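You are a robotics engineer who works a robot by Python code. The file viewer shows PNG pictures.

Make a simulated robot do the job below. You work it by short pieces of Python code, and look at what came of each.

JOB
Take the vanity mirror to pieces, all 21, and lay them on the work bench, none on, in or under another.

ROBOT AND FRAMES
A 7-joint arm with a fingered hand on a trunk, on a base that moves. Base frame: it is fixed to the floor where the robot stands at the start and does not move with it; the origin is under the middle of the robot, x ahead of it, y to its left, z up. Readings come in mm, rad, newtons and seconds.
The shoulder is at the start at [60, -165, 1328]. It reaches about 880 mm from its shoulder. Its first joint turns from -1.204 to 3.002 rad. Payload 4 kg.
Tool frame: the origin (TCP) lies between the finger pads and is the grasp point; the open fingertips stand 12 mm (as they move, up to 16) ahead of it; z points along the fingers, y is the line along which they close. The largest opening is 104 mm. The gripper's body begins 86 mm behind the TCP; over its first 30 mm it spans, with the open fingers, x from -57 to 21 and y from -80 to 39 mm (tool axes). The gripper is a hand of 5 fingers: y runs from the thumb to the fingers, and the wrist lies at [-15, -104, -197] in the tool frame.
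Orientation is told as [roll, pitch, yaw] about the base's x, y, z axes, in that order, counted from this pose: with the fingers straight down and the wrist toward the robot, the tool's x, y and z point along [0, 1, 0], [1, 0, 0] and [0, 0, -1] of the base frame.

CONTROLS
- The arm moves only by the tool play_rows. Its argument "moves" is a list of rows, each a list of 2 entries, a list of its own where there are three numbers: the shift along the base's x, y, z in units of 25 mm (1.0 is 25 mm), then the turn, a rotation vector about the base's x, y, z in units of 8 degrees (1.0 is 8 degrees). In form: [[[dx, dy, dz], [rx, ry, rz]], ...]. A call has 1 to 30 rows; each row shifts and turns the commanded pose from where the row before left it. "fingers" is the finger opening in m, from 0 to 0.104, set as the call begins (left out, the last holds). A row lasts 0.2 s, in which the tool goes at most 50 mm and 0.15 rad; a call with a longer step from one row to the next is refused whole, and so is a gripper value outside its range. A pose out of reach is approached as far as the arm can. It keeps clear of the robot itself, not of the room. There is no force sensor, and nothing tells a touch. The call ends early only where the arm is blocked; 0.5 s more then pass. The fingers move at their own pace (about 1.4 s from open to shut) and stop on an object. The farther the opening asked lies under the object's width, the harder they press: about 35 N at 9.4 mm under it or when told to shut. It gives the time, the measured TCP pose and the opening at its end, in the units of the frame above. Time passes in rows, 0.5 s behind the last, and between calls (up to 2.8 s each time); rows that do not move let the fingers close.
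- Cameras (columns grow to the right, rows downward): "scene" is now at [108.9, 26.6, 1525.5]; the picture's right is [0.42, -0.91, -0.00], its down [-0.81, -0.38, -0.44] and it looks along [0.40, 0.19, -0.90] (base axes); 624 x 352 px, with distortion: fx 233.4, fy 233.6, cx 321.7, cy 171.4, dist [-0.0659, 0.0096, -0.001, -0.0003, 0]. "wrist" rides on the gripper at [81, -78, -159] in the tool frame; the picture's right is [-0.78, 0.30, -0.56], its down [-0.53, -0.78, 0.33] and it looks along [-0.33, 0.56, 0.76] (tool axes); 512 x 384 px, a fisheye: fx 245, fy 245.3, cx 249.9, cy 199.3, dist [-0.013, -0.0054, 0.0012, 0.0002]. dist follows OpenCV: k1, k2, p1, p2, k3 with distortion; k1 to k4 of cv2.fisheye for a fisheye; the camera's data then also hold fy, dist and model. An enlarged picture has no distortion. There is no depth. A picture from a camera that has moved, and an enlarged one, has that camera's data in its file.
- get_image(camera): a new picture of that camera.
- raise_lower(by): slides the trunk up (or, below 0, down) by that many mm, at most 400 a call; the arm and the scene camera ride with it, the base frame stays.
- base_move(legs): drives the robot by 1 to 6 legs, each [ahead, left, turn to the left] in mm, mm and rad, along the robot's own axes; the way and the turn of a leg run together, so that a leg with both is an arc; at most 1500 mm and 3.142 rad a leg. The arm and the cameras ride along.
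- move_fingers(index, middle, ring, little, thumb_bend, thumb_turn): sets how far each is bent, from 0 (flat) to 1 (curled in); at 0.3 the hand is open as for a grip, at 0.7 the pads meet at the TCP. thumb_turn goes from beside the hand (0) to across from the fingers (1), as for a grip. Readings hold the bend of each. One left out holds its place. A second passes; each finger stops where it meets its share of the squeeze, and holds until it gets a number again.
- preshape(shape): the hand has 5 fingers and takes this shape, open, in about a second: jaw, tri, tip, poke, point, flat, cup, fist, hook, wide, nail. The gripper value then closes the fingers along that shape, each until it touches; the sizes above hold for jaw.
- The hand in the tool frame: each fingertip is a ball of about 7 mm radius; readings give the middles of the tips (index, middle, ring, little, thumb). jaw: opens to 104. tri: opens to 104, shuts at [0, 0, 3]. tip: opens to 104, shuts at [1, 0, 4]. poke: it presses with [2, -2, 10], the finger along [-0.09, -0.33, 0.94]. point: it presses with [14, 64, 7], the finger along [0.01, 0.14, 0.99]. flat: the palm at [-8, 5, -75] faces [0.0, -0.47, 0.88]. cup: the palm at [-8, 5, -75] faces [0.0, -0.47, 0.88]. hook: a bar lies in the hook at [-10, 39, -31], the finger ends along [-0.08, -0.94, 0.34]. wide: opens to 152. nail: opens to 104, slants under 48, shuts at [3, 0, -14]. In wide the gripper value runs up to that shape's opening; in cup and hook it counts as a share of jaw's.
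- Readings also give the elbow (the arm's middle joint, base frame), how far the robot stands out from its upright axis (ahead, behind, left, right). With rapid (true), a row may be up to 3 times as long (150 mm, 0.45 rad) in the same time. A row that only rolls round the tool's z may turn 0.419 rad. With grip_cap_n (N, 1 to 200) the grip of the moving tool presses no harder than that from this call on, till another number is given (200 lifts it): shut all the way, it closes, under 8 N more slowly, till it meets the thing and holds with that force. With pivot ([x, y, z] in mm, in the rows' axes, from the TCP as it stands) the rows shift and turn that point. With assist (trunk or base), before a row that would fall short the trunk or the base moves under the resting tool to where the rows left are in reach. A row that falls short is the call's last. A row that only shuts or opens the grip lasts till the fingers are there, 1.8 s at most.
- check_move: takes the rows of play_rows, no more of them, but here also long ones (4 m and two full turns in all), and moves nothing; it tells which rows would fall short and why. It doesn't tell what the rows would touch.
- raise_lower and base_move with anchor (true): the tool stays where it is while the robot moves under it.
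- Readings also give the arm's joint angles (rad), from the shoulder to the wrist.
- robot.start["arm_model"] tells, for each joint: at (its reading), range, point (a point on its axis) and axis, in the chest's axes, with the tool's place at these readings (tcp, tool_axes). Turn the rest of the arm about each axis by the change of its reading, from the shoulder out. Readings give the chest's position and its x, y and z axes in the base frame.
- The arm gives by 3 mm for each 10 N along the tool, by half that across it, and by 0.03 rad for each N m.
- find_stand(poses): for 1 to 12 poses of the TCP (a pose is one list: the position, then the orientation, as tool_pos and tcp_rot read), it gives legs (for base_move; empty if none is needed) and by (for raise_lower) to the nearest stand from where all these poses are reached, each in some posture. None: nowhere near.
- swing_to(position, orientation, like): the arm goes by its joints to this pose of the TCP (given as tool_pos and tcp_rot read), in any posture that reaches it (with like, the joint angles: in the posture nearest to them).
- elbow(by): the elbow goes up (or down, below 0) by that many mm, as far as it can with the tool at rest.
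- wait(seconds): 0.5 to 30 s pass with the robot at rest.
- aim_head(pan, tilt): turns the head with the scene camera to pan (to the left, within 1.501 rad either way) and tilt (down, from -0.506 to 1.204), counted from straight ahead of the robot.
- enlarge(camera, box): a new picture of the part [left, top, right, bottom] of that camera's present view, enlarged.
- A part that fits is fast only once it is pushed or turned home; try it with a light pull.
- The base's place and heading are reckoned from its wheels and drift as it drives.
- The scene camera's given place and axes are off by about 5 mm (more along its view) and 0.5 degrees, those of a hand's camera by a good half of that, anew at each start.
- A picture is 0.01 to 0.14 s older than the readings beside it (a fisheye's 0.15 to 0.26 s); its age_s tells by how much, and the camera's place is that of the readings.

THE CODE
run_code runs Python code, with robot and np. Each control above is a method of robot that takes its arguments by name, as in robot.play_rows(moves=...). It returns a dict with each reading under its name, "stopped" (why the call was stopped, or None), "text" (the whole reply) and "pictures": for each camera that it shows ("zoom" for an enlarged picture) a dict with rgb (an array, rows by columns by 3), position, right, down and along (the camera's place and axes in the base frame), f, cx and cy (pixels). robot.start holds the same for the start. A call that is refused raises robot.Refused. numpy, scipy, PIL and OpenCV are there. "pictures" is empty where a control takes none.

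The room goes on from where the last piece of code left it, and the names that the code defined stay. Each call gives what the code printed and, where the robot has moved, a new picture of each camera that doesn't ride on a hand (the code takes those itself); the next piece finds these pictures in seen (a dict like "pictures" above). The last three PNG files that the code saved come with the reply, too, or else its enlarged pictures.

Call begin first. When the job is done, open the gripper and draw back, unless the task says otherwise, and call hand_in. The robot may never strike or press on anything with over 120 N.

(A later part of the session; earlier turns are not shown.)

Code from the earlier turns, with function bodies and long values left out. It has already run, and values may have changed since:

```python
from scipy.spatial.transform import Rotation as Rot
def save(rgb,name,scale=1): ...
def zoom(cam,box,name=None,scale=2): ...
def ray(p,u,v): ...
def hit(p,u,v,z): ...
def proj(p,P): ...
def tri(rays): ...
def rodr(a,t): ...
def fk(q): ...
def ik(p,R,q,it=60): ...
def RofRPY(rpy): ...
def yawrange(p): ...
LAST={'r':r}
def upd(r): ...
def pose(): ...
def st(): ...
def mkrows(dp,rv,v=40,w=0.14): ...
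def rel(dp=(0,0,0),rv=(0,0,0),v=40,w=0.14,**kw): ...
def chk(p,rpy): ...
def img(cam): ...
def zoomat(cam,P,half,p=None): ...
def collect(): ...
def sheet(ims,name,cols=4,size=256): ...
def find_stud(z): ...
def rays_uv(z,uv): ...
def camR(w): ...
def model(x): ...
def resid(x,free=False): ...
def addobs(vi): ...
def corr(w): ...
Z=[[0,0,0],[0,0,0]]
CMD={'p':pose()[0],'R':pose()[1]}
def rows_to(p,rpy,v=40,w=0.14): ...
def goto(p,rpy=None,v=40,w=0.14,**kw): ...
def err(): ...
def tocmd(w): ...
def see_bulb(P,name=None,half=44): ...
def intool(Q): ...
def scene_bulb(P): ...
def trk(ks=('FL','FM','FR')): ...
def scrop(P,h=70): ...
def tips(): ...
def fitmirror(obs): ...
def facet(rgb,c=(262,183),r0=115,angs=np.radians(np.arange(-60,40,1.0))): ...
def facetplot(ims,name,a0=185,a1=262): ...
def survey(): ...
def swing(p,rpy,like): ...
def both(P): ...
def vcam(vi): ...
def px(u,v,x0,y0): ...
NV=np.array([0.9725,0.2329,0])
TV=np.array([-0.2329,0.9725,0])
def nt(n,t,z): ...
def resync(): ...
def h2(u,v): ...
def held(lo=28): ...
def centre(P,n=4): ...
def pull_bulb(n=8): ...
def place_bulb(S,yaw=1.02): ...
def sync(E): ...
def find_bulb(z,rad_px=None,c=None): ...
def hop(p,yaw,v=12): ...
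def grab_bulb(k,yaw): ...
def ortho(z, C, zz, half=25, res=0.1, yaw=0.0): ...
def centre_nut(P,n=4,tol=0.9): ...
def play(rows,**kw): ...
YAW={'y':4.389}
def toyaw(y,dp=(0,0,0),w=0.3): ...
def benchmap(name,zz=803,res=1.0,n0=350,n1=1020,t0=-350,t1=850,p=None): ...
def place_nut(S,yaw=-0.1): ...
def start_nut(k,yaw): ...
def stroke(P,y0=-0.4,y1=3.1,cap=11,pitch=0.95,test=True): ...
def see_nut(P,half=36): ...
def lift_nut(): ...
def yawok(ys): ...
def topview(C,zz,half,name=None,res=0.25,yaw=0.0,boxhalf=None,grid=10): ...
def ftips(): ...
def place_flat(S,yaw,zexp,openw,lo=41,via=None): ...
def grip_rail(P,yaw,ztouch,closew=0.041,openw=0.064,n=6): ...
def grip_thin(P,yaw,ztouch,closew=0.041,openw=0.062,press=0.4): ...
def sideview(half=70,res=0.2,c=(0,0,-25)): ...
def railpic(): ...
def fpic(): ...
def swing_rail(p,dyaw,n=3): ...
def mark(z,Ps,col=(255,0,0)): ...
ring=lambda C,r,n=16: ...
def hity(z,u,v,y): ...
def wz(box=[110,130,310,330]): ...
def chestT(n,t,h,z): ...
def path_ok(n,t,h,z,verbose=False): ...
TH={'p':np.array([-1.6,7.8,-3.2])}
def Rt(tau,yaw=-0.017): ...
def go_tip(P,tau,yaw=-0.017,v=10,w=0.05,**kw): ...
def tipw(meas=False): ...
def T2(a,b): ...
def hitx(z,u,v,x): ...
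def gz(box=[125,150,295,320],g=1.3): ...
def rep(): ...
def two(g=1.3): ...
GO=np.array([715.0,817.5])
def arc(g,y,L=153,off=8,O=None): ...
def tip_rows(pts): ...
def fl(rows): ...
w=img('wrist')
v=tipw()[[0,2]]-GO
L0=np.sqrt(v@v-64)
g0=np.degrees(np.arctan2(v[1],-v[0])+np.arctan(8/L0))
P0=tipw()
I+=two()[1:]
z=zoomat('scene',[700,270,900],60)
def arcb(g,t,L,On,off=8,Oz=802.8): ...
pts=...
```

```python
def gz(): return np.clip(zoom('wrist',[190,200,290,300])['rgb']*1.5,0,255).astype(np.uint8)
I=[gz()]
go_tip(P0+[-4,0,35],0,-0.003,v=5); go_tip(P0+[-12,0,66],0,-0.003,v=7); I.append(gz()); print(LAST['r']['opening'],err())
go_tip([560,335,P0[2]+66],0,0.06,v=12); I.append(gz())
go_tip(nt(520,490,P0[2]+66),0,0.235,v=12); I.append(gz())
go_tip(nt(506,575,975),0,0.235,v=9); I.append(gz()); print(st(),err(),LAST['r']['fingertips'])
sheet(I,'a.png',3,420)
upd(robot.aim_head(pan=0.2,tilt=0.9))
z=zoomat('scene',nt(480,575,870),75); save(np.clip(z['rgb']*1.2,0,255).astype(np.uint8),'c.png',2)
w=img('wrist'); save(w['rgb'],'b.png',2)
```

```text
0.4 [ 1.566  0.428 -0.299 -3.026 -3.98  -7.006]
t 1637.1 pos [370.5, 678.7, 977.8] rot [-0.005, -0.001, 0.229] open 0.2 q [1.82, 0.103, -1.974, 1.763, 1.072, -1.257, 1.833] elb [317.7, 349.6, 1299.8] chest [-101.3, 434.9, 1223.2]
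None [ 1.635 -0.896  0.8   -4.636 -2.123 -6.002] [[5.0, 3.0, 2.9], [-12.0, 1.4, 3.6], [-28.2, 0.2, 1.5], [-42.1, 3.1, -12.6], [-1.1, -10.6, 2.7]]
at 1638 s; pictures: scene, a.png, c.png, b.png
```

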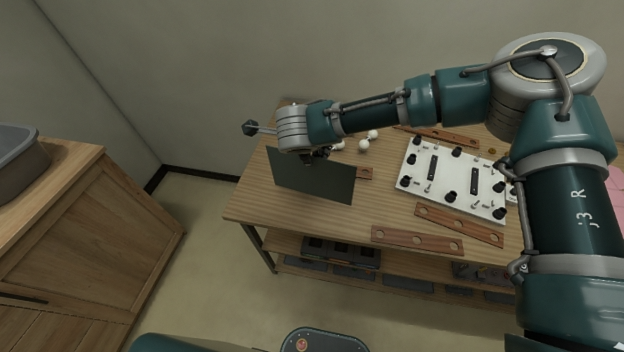

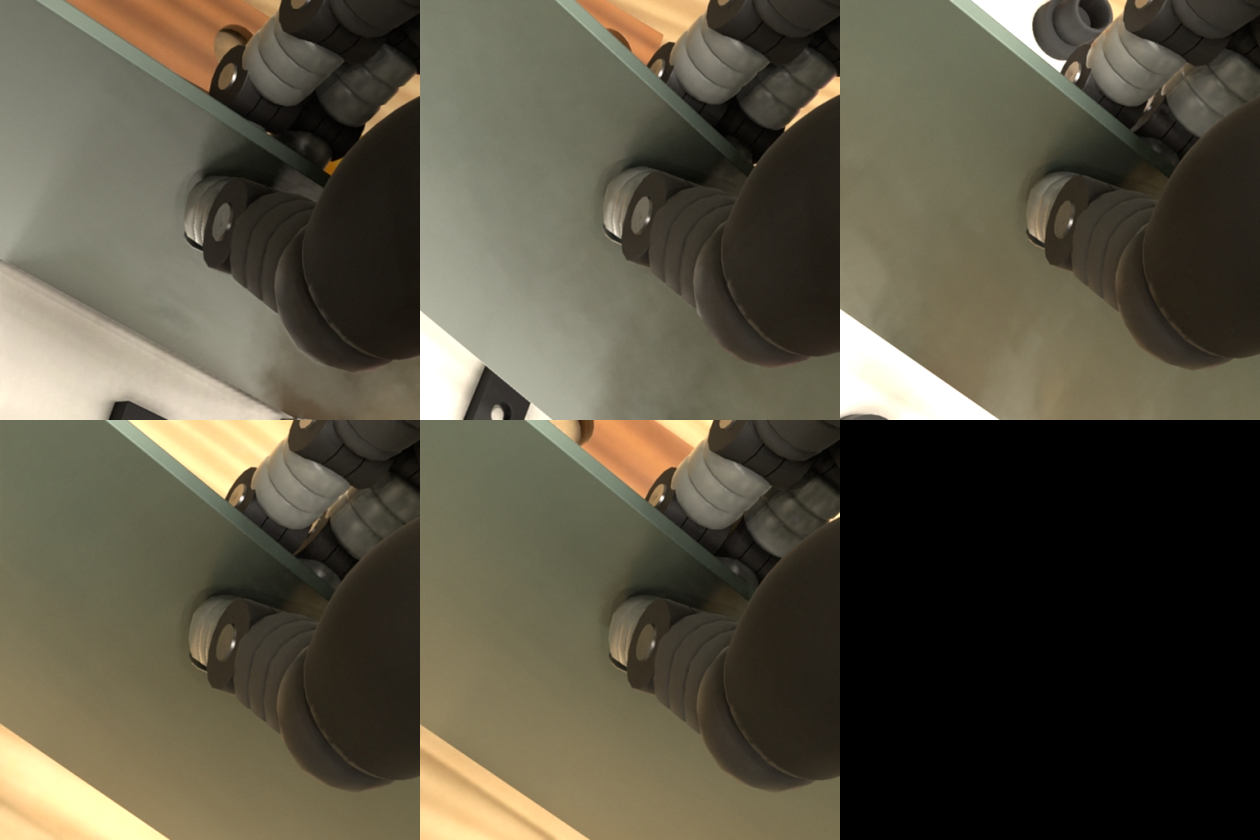

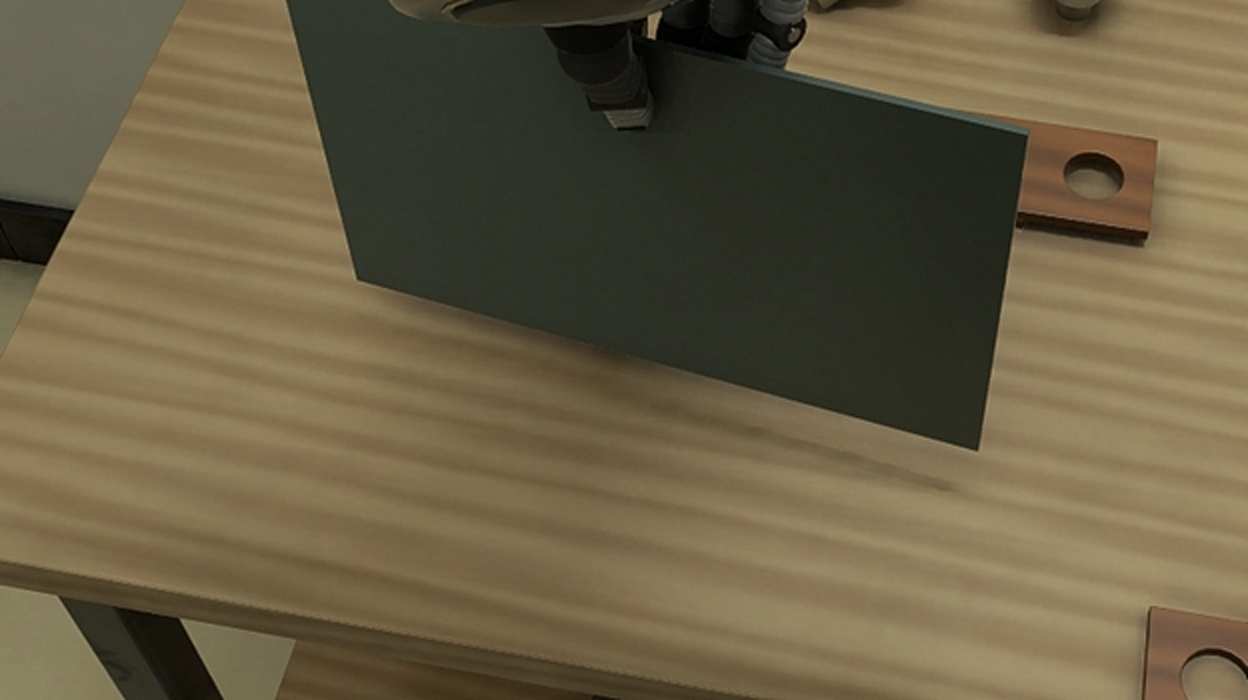

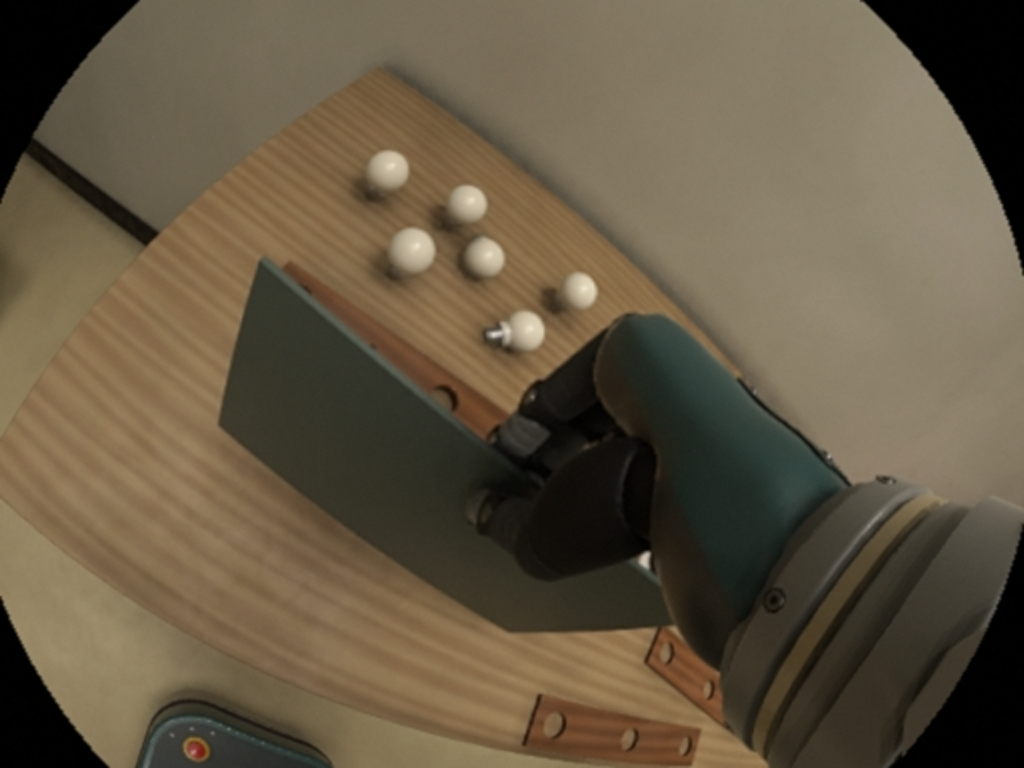

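```python
wc=corr(w)
def N(P): P=np.array(P); return np.round([P[:2]@NV[:2],P[:2]@TV[:2],P[2]],1)
BL=tri([ray(z,357/2,279/2),ray(wc,220/2,425/2)]); BR=tri([ray(z,978/2,450/2),ray(wc,510/2,631/2)]); print(N(BL[0]),BL[1],N(BR[0]),BR[1],np.linalg.norm(BL[0]-BR[0]))
for zz in(824,829,834): print(zz,N(hit(wc,220/2,425/2,zz)),N(hit(wc,510/2,631/2,zz)),'|',N(hit(z,357/2,279/2,zz)),N(hit(z,978/2,450/2,zz)))
print('top',N(hit(wc,262/2,259/2,1000)),N(hit(wc,500/2,455/2,1000)),N(hit(z,1028/2,132/2,1000)),N(hit(z,660/2,42/2,1000)))
print('edge scene',N(hit(z,5/2,561/2,802.5)),N(hit(z,790/2,684/2,802.5)),'rail',N(hit(z,1150/2,607/2,808.5)),N(hit(wc,540/2,695/2,808.5)))
o=topview(nt(400,590,802.5),802.5,120,None,res=0.3,yaw=0.235); save(np.clip(o*1.3,0,255).astype(np.uint8),'a.png')
print(N(tipw(True)),N(tipw()))
```

```text
[526.3 699.2 811. ] [0.6, 0.6] [489.3 447.2 827.8] [0.7, 0.7] 255.18441778486866
824 [523.2 697.1 824. ] [490.5 444.1 824. ] | [517.7 694.7 824. ] [490.9 447.5 824. ]
829 [521.8 696.6 829. ] [489.6 447.5 829. ] | [514.5 692.8 829. ] [487.9 447.6 829. ]
834 [520.5 696.  834. ] [488.8 450.9 834. ] | [511.4 690.9 834. ] [485.  447.7 834. ]
top [ 530.6  697.8 1000. ] [ 518.   590.1 1000. ] [ 496.5  450.7 1000. ] [ 509.4  565.2 1000. ]
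edge scene [386.2 788.  802.5] [397.8 499.4 802.5] rail [449.2 379.4 808.5] [449.1 384.2 808.5]
[507.7 574.1 975.4] [506. 575. 975.]
at 1638 s; pictures: a.png
```

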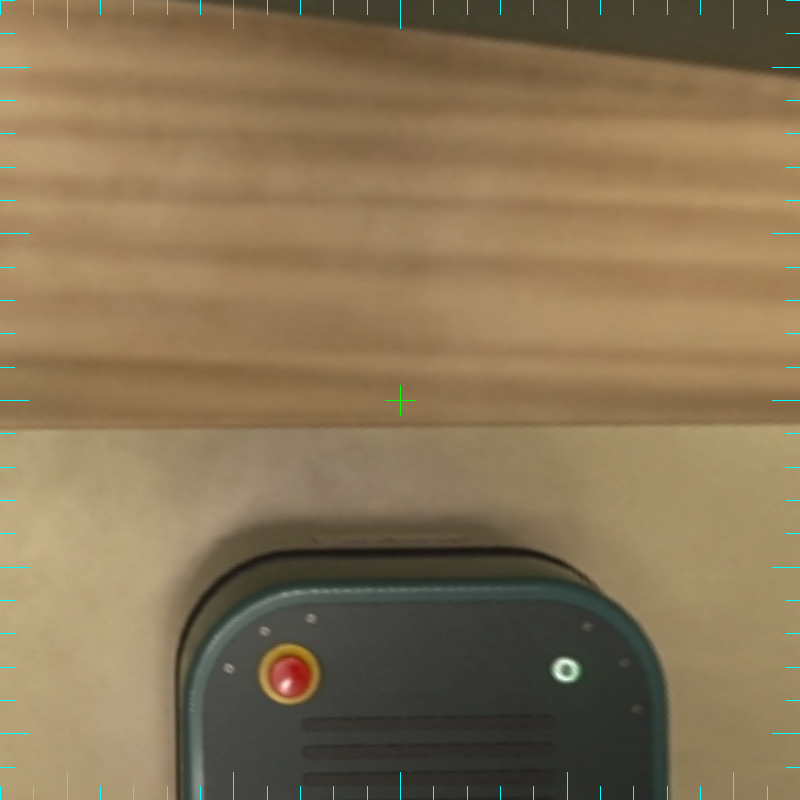

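```python
Rt0=lambda tau,yaw: RofRPY([0,-np.radians(tau),yaw])
TW={'a':0.128}
def Rt(tau,yaw=0.243): return Rt0(tau,yaw)@Rot.from_rotvec([0,0,-TW['a']]).as_matrix()
go_tip(nt(505,575,962),8,0.243,v=3,w=0.02); rep(); E=[err()]
go_tip(nt(505,575,953),8,0.243,v=2); rep(); E.append(err()); b=np.mean(E,0)[2]
for i in range(9):
    rel([0,0,-1.2]); e=err(); print(N(tipw()),e)
    if e[2]-b>2.2 and tipw()[2]<948.5: break
z=zoomat('scene',nt(480,575,870),75); save(np.clip(z['rgb']*1.2,0,255).astype(np.uint8),'c.png',2)
w=img('wrist'); save(w['rgb'],'b.png',2); print(LAST['r']['fingertips'])
```

```text
[357.2 676.8 962. ] [ 1.2  1.9  0.1 -2.1 -0.3 -8.5] [-1.1, -10.6, 2.7]
[357.2 676.8 953. ] [ 2.8  0.9 -0.1 -2.1 -0.3 -8.5] [-1.1, -10.6, 2.7]
[505.  575.  951.8] [ 0.527  1.302  0.101 -3.722  1.217 -7.663]
[505.  575.  950.6] [ 0.627  1.302  1.301 -3.    -0.65  -6.666]
[505.  575.  949.4] [ 1.827  1.402  0.501 -3.722  1.216 -6.663]
[505.  575.  948.2] [ 2.127  0.702 -0.299 -3.722  1.216 -6.663]
[505. 575. 947.] [ 1.327  1.302 -1.299 -2.077 -0.29  -8.528]
[505.  575.  945.8] [ 1.327 -0.498  0.201 -1.874  1.931 -7.389]
[505.  575.  944.6] [ 1.427 -0.398  1.201 -2.437  0.642 -7.527]
[505.  575.  943.4] [ 1.327 -0.398  2.201 -2.437  0.642 -7.527]
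[[6.0, 1.5, 2.4], [-12.0, 1.4, 3.6], [-27.8, -0.2, 0.4], [-42.1, 3.1, -12.6], [-1.5, -10.2, 1.9]]
at 1646 s; pictures: scene, c.png, b.png
```

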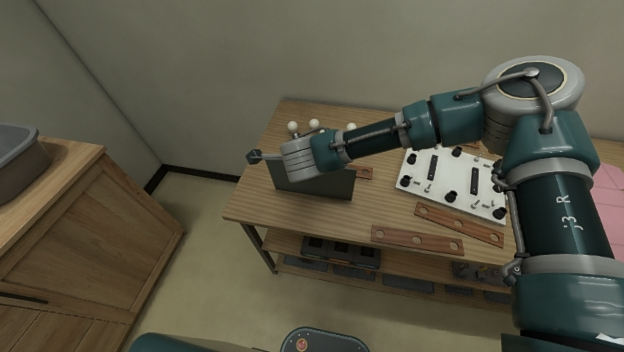

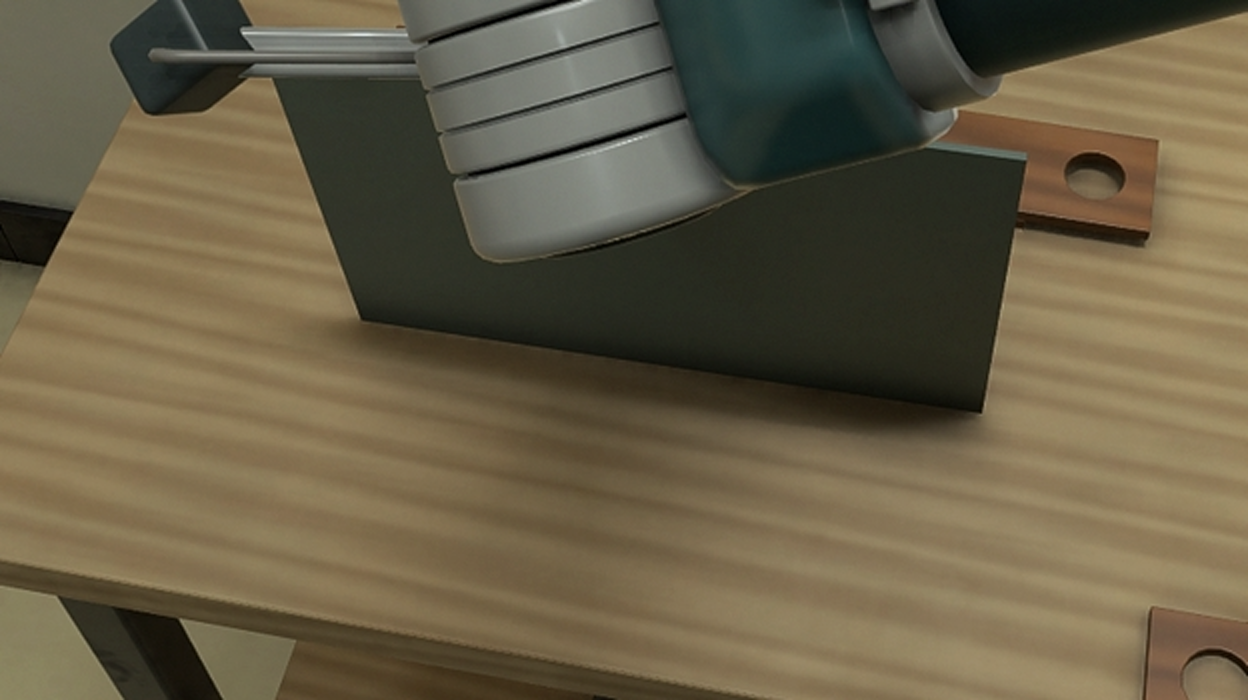

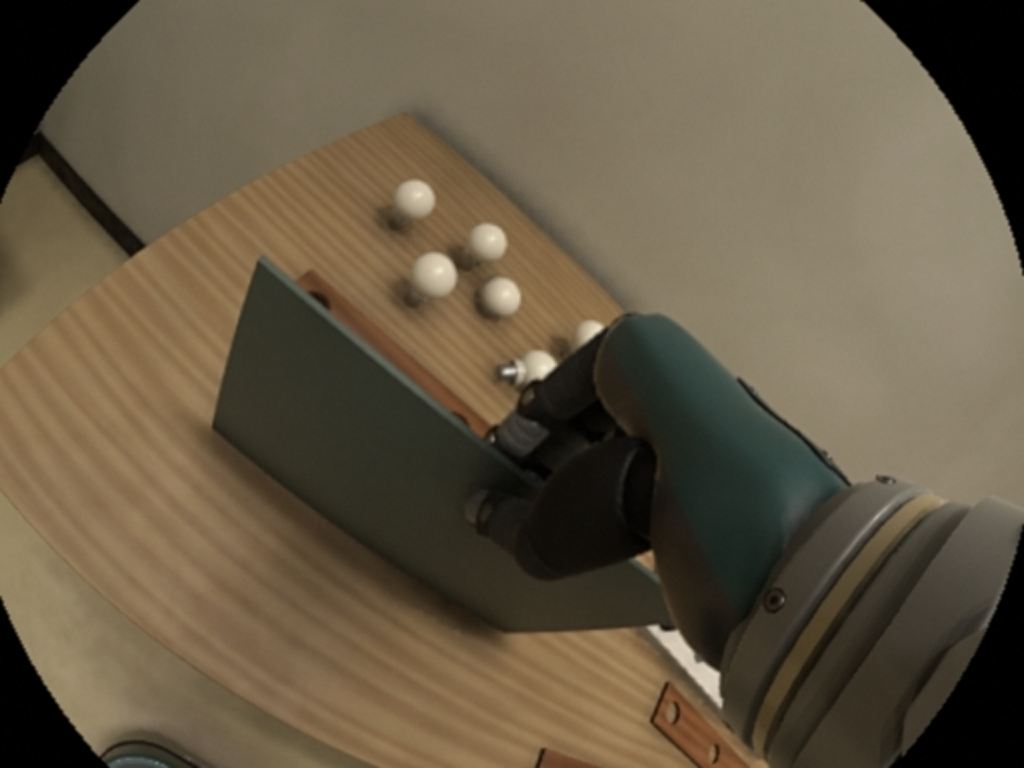

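```python
wc=corr(w)
A=[N(hit(wc,213/2,427/2,802.5)),N(hit(wc,508/2,631/2,802.5)),N(hit(z,361/2,320/2,802.5)),N(hit(z,982/2,412/2,802.5))]; print(A)
On=np.mean([a[0] for a in A])-1.3; tp=N(tipw()); v=np.array([tp[0]-On,tp[2]+1-802.5]); L0=np.sqrt(v@v-64); g0=np.degrees(np.arctan2(v[1],-v[0])+np.arctan(8/L0)); print(On,L0,g0)
def tauof(g): return min(90-g+3*max(0,(g-60)/25), 68-g*0.3)
pts=[(arcb(g,575,L0,On,Oz=802.5),tauof(g),0.243) for g in np.linspace(g0-2,-0.0,22)]
print(robot.check_move(moves=fl(tip_rows(pts)))['text'][:300])
assert 138<L0<150 and 80<g0<91
I=[gz()]
play(tip_rows([(arcb(g,575,L0,On,Oz=802.5),tauof(g),0.243) for g in np.linspace(g0-1,62,14)])); rep(); I.append(gz())
play(tip_rows([(arcb(g,575,L0,On,Oz=802.5),tauof(g),0.243) for g in np.linspace(60,40,12)])); rep(); I.append(gz()); print(st(),LAST['r']['fingertips'])
sheet(I,'a.png',3,420)
z=zoomat('scene',nt(470,575,850),75); save(np.clip(z['rgb']*1.2,0,255).astype(np.uint8),'c.png',2)
w=img('wrist'); save(w['rgb'],'b.png',2)
```

```text
[array([520. , 696.7, 802.5]), array([524.7, 446.2, 802.5]), array([512.9, 694.8, 802.5]), array([520.6, 447.8, 802.5])]
518.25 142.29255953843824 87.88334619319173
every row is in reach
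fingertips at the last pose, as now bent (base frame): [[237.0, 656.0, 806.0], [241.0, 638.0, 807.0], [244.0, 622.0, 808.0], [237.0, 607.0, 817.0], [234.0, 646.0, 796.0]]
[298.2 662.7 924.4] [ 0.6  0.3  1.4  1.9  3.5 -4.4] [0.4, -9.5, 1.7]
[259.1 653.3 887.8] [ 1.5 -0.5 -1.   6.7  0.9 -8. ] [0.4, -9.5, 1.7]
t 1652.3 pos [265.6, 655.5, 896.5] rot [-0.141, -0.865, 0.425] open 0.2 q [1.004, 0.058, -2.11, 1.918, -0.565, -2.018, 1.785] elb [269.3, 352.1, 1038.1] chest [-102.2, 433.4, 1230.4]
None [[6.0, 1.5, 2.4], [-12.3, 0.5, 2.2], [-27.8, 0.1, 0.5], [-42.1, 3.1, -12.6], [0.4, -9.5, 1.7]]
at 1652 s; pictures: scene, a.png, c.png, b.png
```

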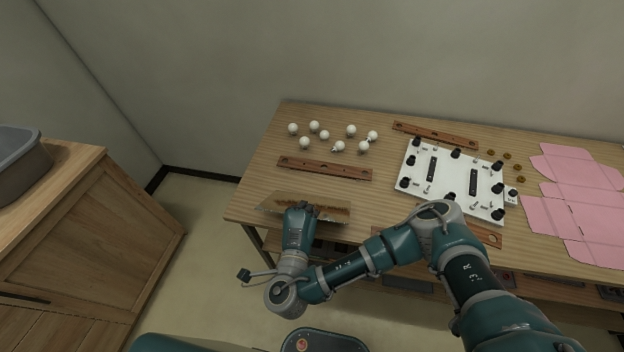

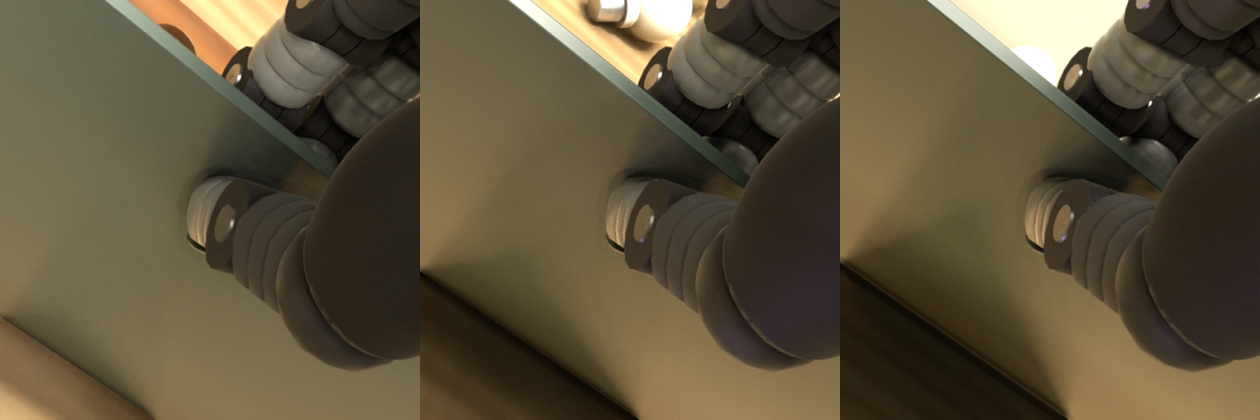

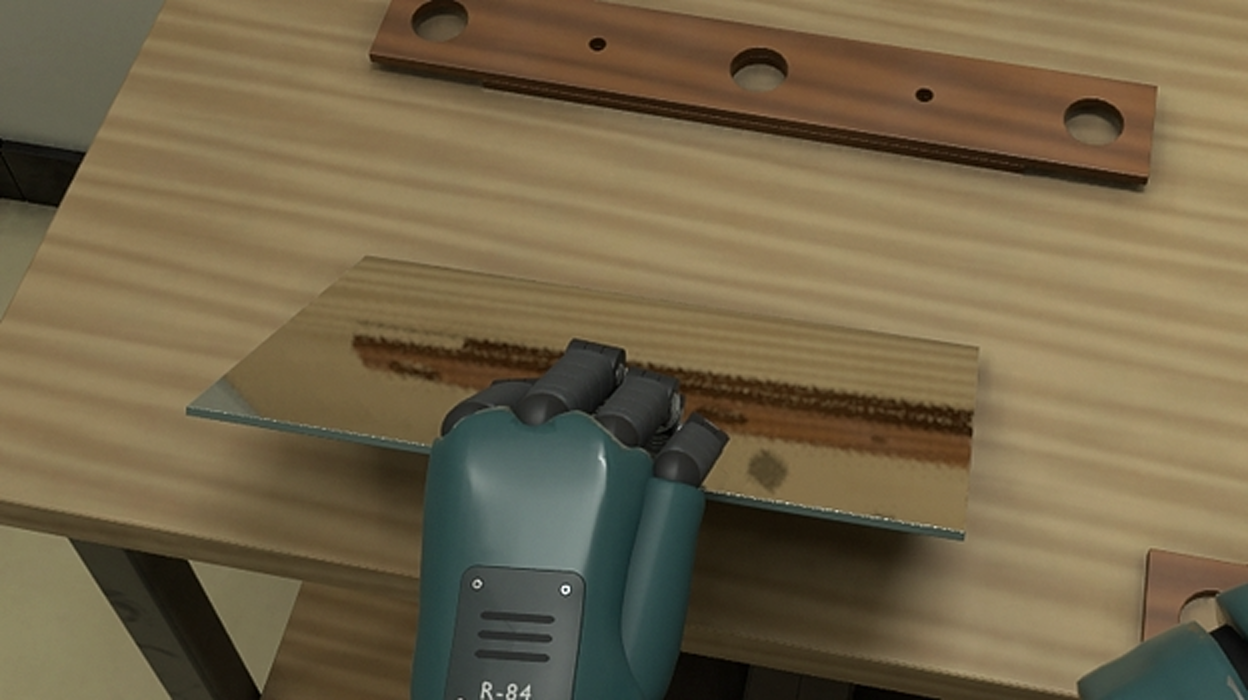

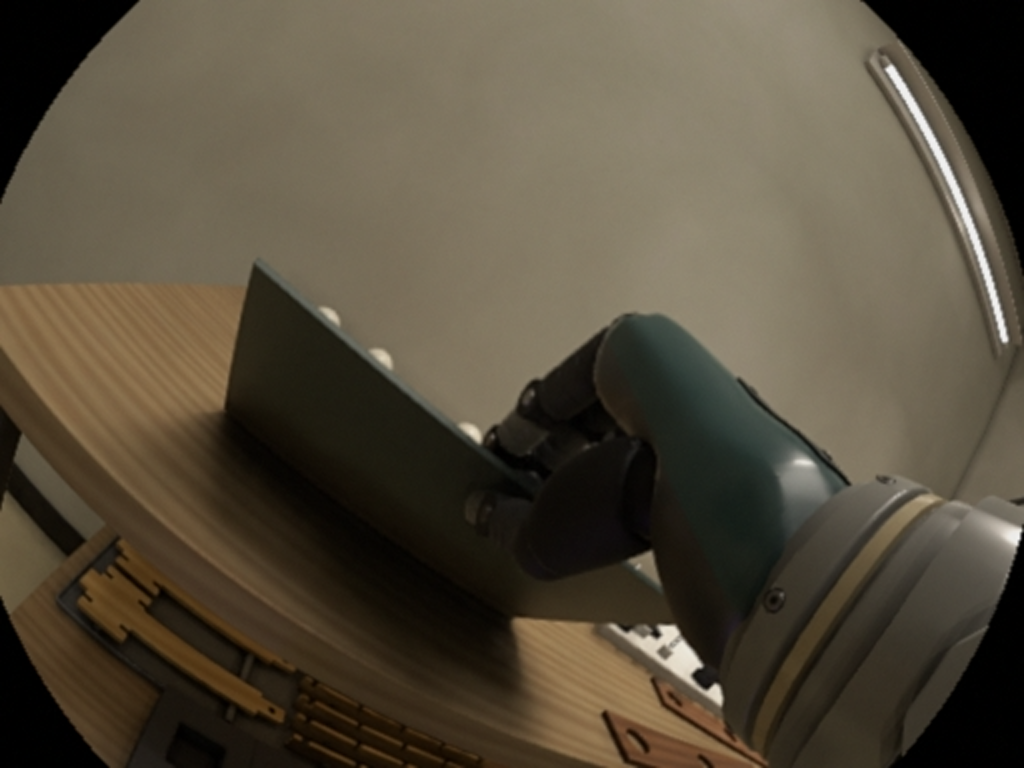

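```python
I=[]
for g1,g2,n_ in ((38,22,10),(20.5,9,9),(8,3,6)):
    play(tip_rows([(arcb(g,575,L0,On,Oz=802.5),tauof(g),0.243) for g in np.linspace(g1,g2,n_)])); rep(); print(N(LAST['r']['elbow']),LAST['r']['joint angles'],N(tipw(True))); I.append(np.clip(zoom('wrist',[130,170,310,350])['rgb']*1.5,0,255).astype(np.uint8))
    assert LAST['r']['elbow'][2]>920
sheet(I,'a.png',3,420)
z=zoomat('scene',nt(440,575,820),75); save(np.clip(z['rgb']*1.2,0,255).astype(np.uint8),'c.png',2)
```

```text
[238.9 648.5 848.4] [1.2 0.7 0.8 4.7 5.8 0.5] [-0.1, -10.5, 2.5]
[276.4 261.  959.6] [0.712, 0.115, -2.04, 1.735, -1.038, -1.916, 1.676] [384.6 575.5 849.2]
[232.2 646.9 816.9] [-0.3  0.7  1.3  6.9 -2.6 -5.1] [-0.1, -10.5, 2.5]
[206.4 246.  920.2] [0.463, 0.159, -1.847, 1.573, -1.337, -1.728, 1.689] [376.4 575.8 818.1]
[231.5 646.7 802. ] [  1.   -0.    1.9  11.5 -17.3  -5.1] [-0.1, -10.5, 2.5]
[187.5 252.3 907.5] [0.407, 0.15, -1.808, 1.48, -1.424, -1.698, 1.744] [376.9 574.8 803.8]
Traceback (most recent call last):
  File "code165", line 4, in <module>
    assert LAST['r']['elbow'][2]>920
           ^^^^^^^^^^^^^^^^^^^^^^^^^
AssertionError
at 1658 s; pictures: scene, 3072_zoom.png, 3074_zoom.png, 3076_zoom.png
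```

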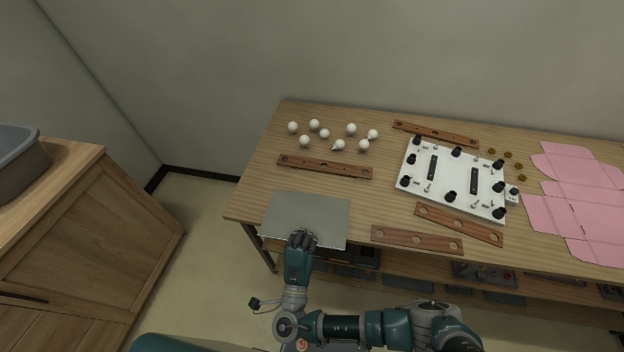

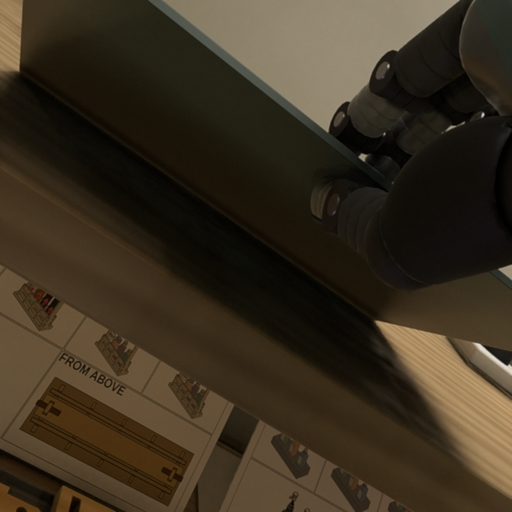

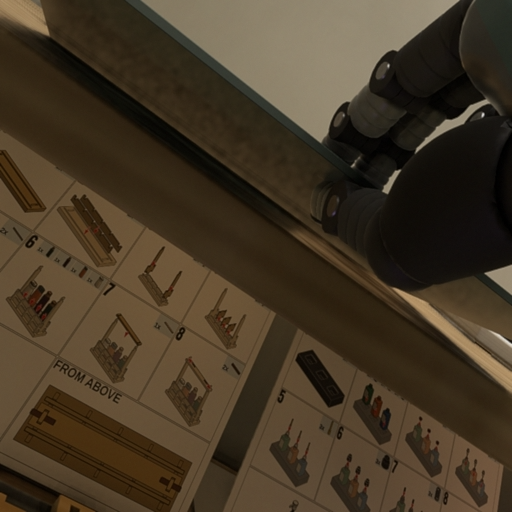

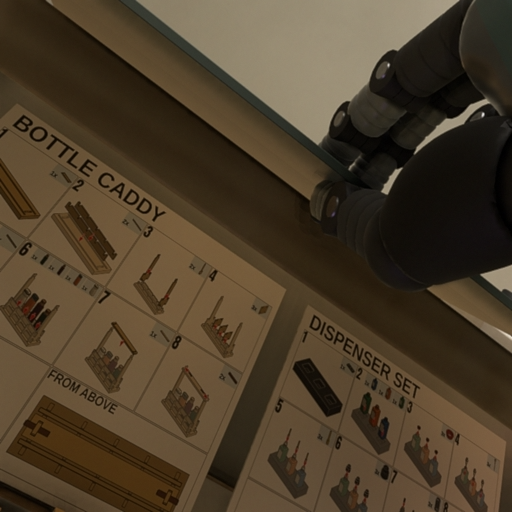

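```python
def gz(): return np.clip(zoom('wrist',[130,170,310,350])['rgb']*1.8,0,255).astype(np.uint8)
I=[]
play(tip_rows([(arcb(g,575,L0,On,Oz=802.5),tauof(3)+3-g,0.243) for g in np.linspace(2.5,1.0,4)])); rep(); I.append(gz())
play([Z]*3,fingers=0.010); print(LAST['r']['fingertips']); rep(); I.append(gz())
play([Z]*3,fingers=0.030); print(LAST['r']['fingertips']); rep(); I.append(gz())
rel(-NV*48,v=5); rep(); I.append(gz()); print(st())
sheet(I,'a.png',2,560)
z=zoomat('scene',nt(440,575,820),75); save(np.clip(z['rgb']*1.2,0,255).astype(np.uint8),'c.png',2)
```

```text
[231.6 646.7 797. ] [  1.    0.    1.5   9.3 -11.6  -4.9] [-0.1, -10.5, 2.5]
[[6.1, 6.8, 3.1], [-10.4, 6.0, 2.4], [-26.2, 3.9, -0.3], [-41.1, 6.4, -12.3], [0.9, -15.7, 1.5]]
[231.6 646.7 797. ] [ 0.8  0.7 -0.3  3.1  4.6 -1.6] [0.9, -15.7, 1.5]
[[5.5, 22.1, 4.2], [-10.5, 21.5, 3.5], [-28.1, 22.6, -0.7], [-43.0, 24.5, -11.7], [1.3, -23.4, 2.4]]
[231.6 646.7 797. ] [ 0.7  0.6 -0.3  4.2  2.9 -3.6] [1.3, -23.4, 2.4]
[184.9 635.5 797. ] [ 1.2 -0.2 -0.7  4.2  2.9 -3.6] [0.0, -23.4, 3.0]
t 1665.3 pos [187.7, 637.2, 807.2] rot [-0.309, -1.185, 0.573] open 31.0 q [0.271, 0.154, -1.775, 1.473, -1.574, -1.703, 1.721] elb [85.9, 276.9, 898.3] chest [-103.4, 434.6, 1222.5]
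None
at 1665 s; pictures: scene, a.png, c.png
```

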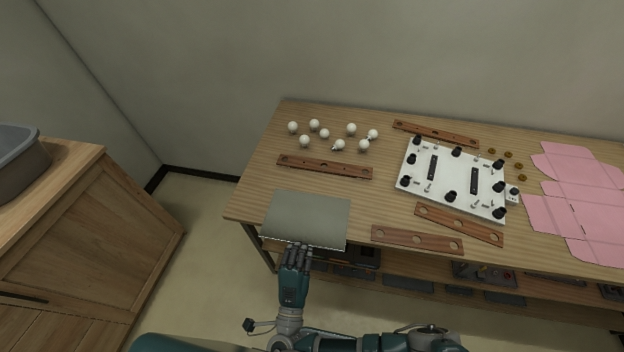

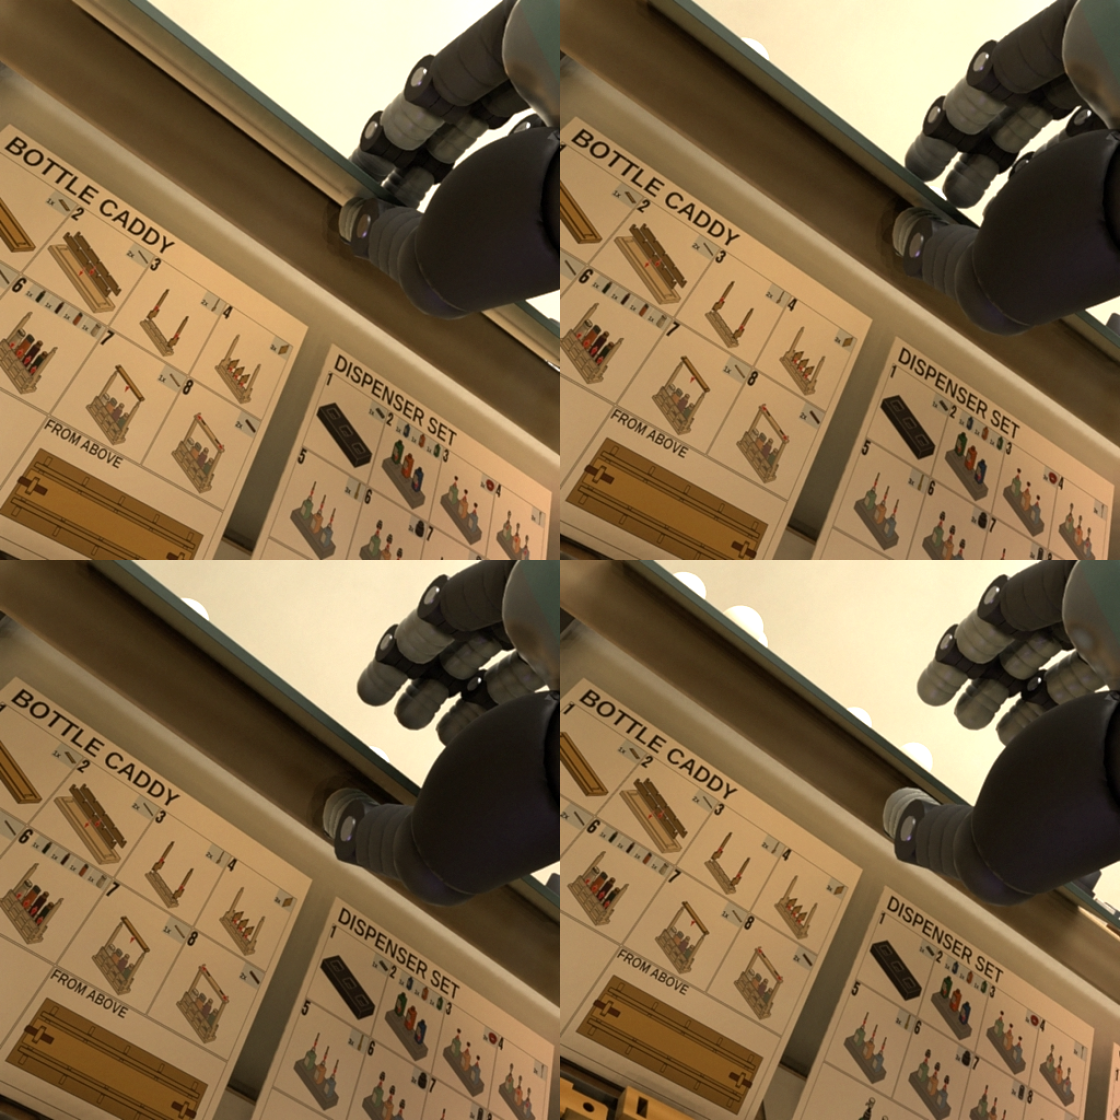

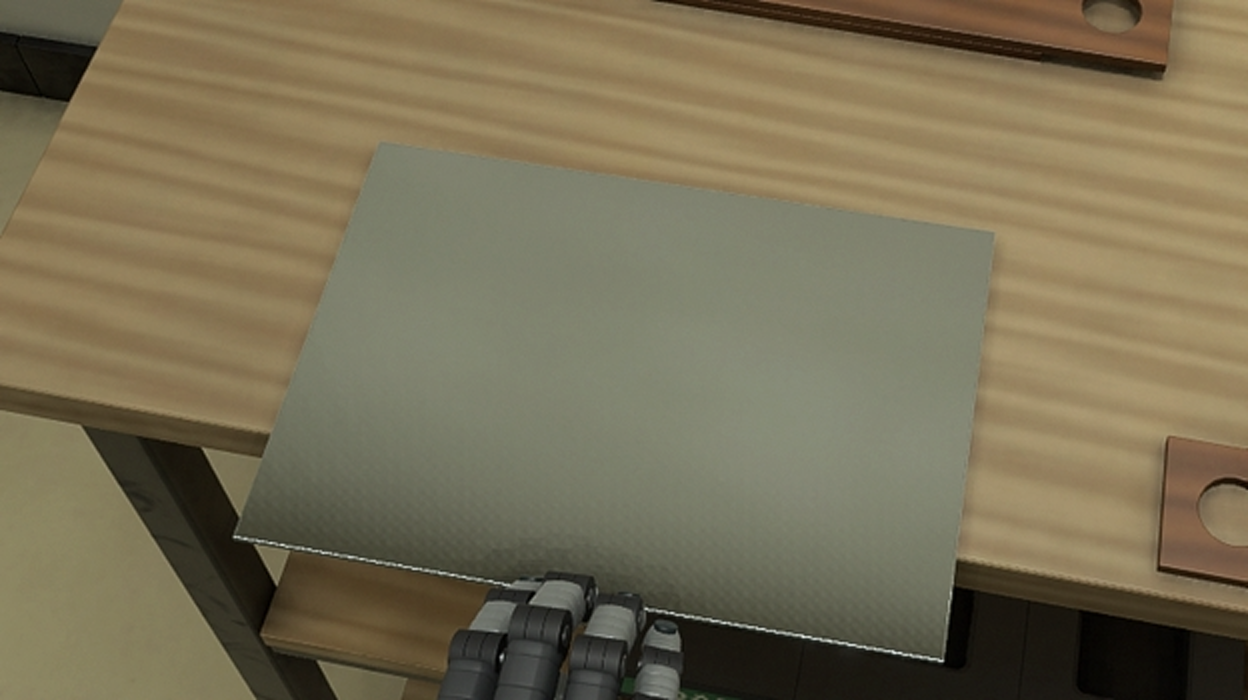

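```python
w=img('wrist'); save(np.clip(w['rgb']*1.6,0,255).astype(np.uint8),'a.png',2)
zz=zoom('wrist',[250,300,370,384]); save(np.clip(zz['rgb']*2.2,0,255).astype(np.uint8),'b.png',2)
print([N(hit(z,u/2,v/2,805.5)) for u,v in [(380,143),(994,233),(944,659),(235,536)]], N(hit(z,5/2,385/2,802.5)),N(hit(z,1240/2,607/2,802.5)))
```

```text
[array([514.7, 696.6, 805.5]), array([522.7, 450.7, 805.5]), array([355.3, 446. , 805.5]), array([347.9, 692.7, 805.5])] [386.5 797.9 802.5] [394.2 350.  802.5]
at 1665 s; pictures: a.png, b.png
```

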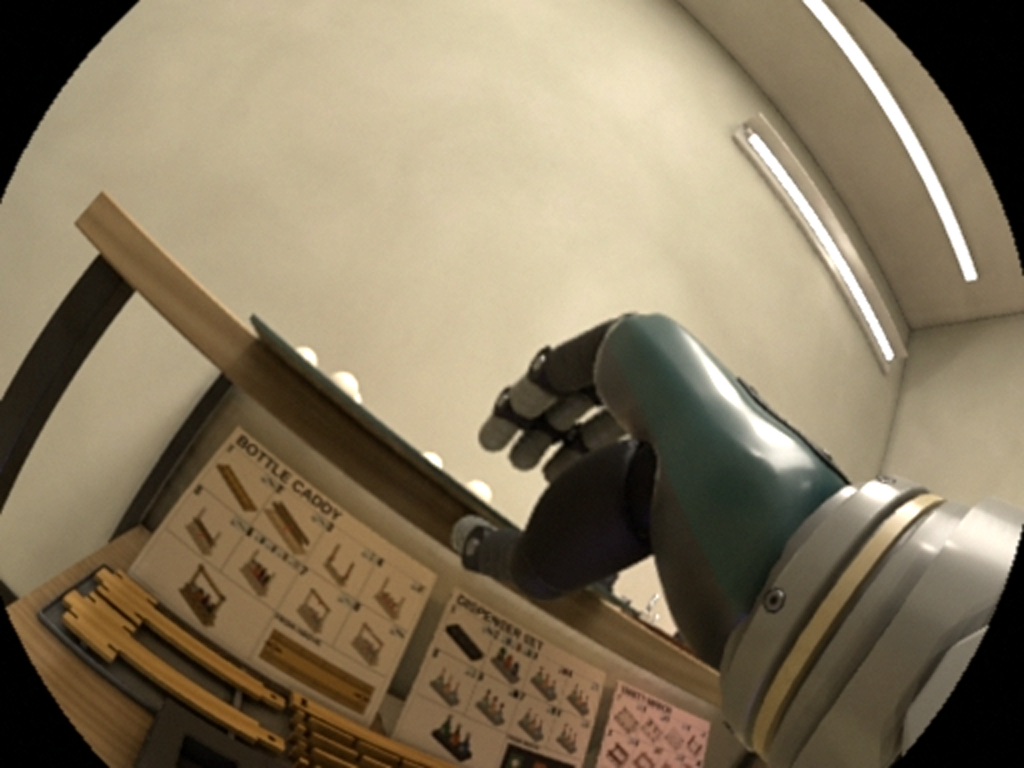

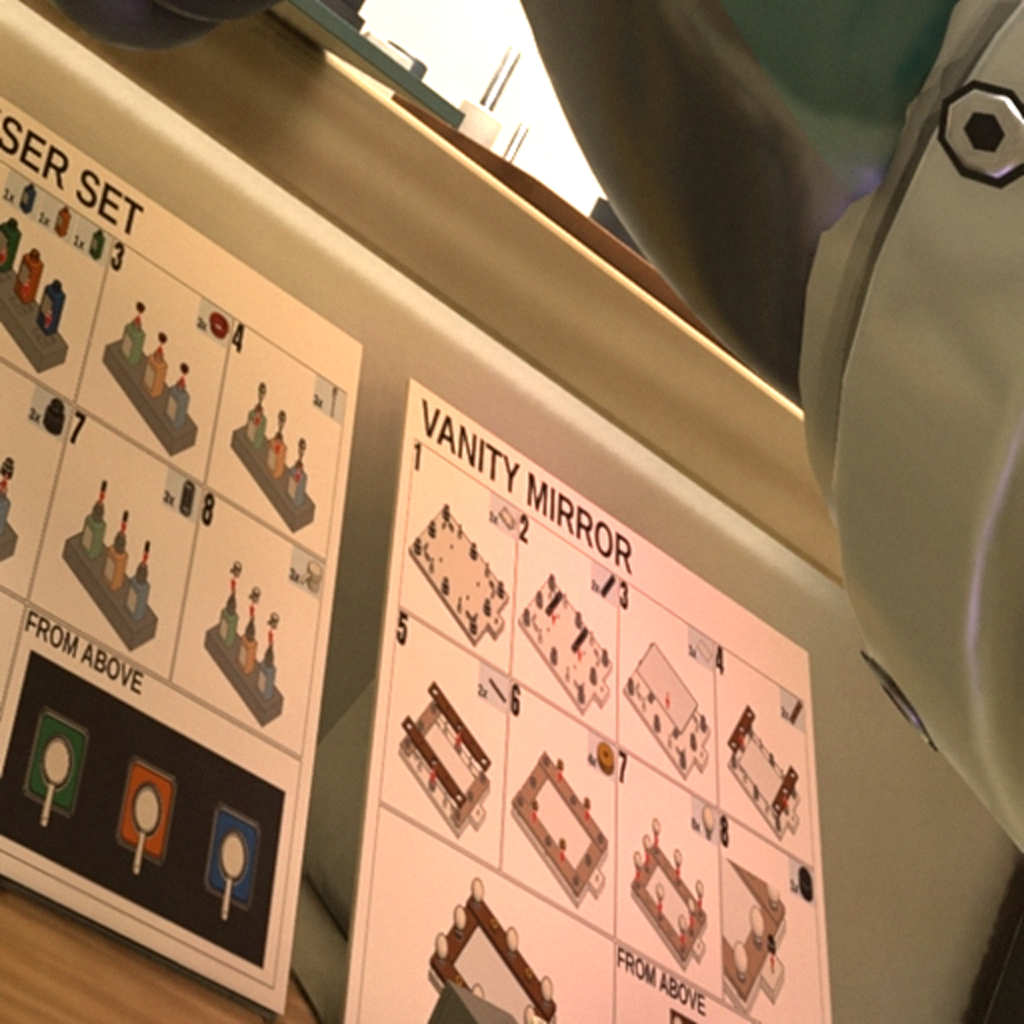

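```python
z1_=zoom('wrist',[296,336,360,384]); save(np.clip(z1_['rgb']*2.2,0,255).astype(np.uint8),'a.png',2)
z2_=zoom('wrist',[326,356,362,384]); save(np.clip(z2_['rgb']*2.2,0,255).astype(np.uint8),'b.png',2)
```

```text
at 1665 s; pictures: a.png, b.png
```

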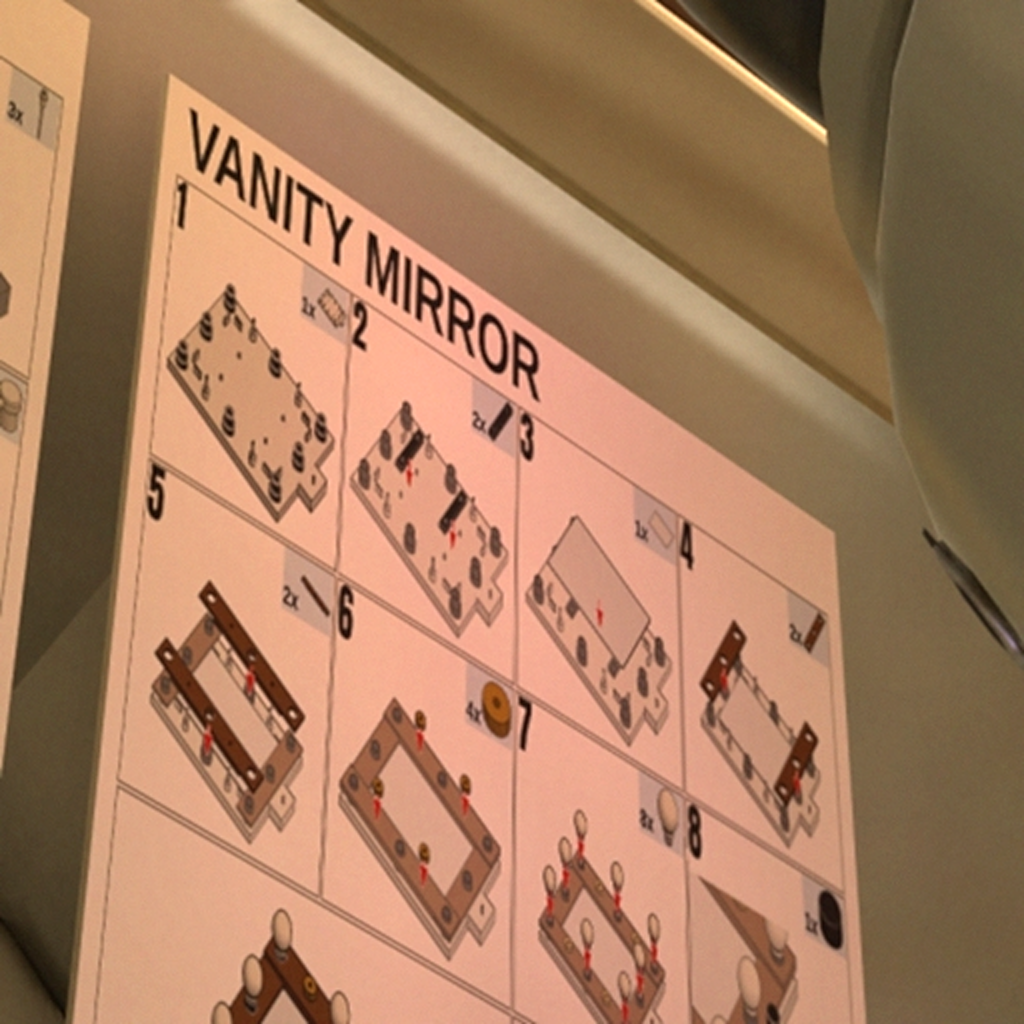

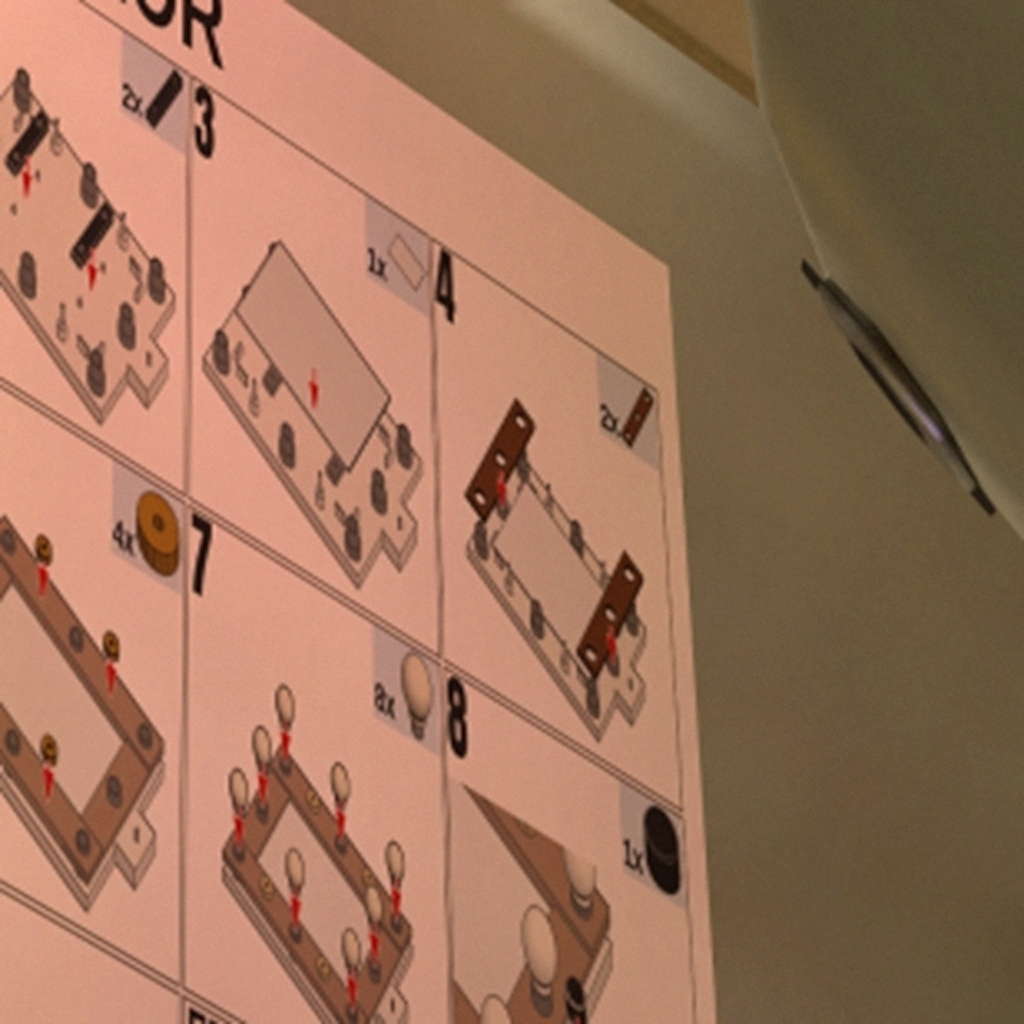

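```python
TW['a']=0
rel(-NV*8+[0,0,45],v=8)
print(robot.check_move(moves=fl(rows_to(nt(305,580,860),[0,0.04,0.25],v=20,w=0.1)))['text'][:200])
goto(nt(305,580,860),[0,0.04,0.25],v=20,w=0.08); YAW['y']=0.25; E=[err()]; print(st())
goto(nt(305,576,830),v=8); E.append(err()); goto(nt(305,574,810),v=5); E.append(err()); print(E); sync(E)
o=topview(nt(370,572,805.5),805.5,100,None,res=0.25,yaw=0.235); save(np.clip(o*1.3,0,255).astype(np.uint8),'a.png'); print(ftips(),N(CMD['p']))
```

```text
every row is in reach
fingertips at the last pose, as now bent (base frame): [[182.0, 647.0, 854.0], [186.0, 631.0, 854.0], [191.0, 614.0, 858.0], [198.0, 600.0, 870.0], [140.0, 630.0, 857.0]]
t 1670.5 pos [160.9, 636.2, 858.4] rot [-0.004, 0.037, 0.245] open 31.0 q [0.147, -0.03, -1.152, 2.115, -0.457, -1.906, 0.939] elb [43.6, 329.6, 888.8] chest [-103.5, 433.9, 1223.7]
None
[array([-0.63 ,  1.115, -1.6  , -3.14 , -3.888, -4.846]), array([ 1.138,  2.205,  0.7  , -1.706,  2.662, -2.959]), array([ 1.672,  1.25 , -0.5  , -0.969, -0.246, -2.96 ])]
(31.0, [5.5, 22.1, 4.2], [-10.5, 21.5, 3.5], [-28.1, 22.6, -0.7], [0.0, -23.4, 3.0]) [306.1 575.3 809.5]
at 1673 s; pictures: scene, a.png
```

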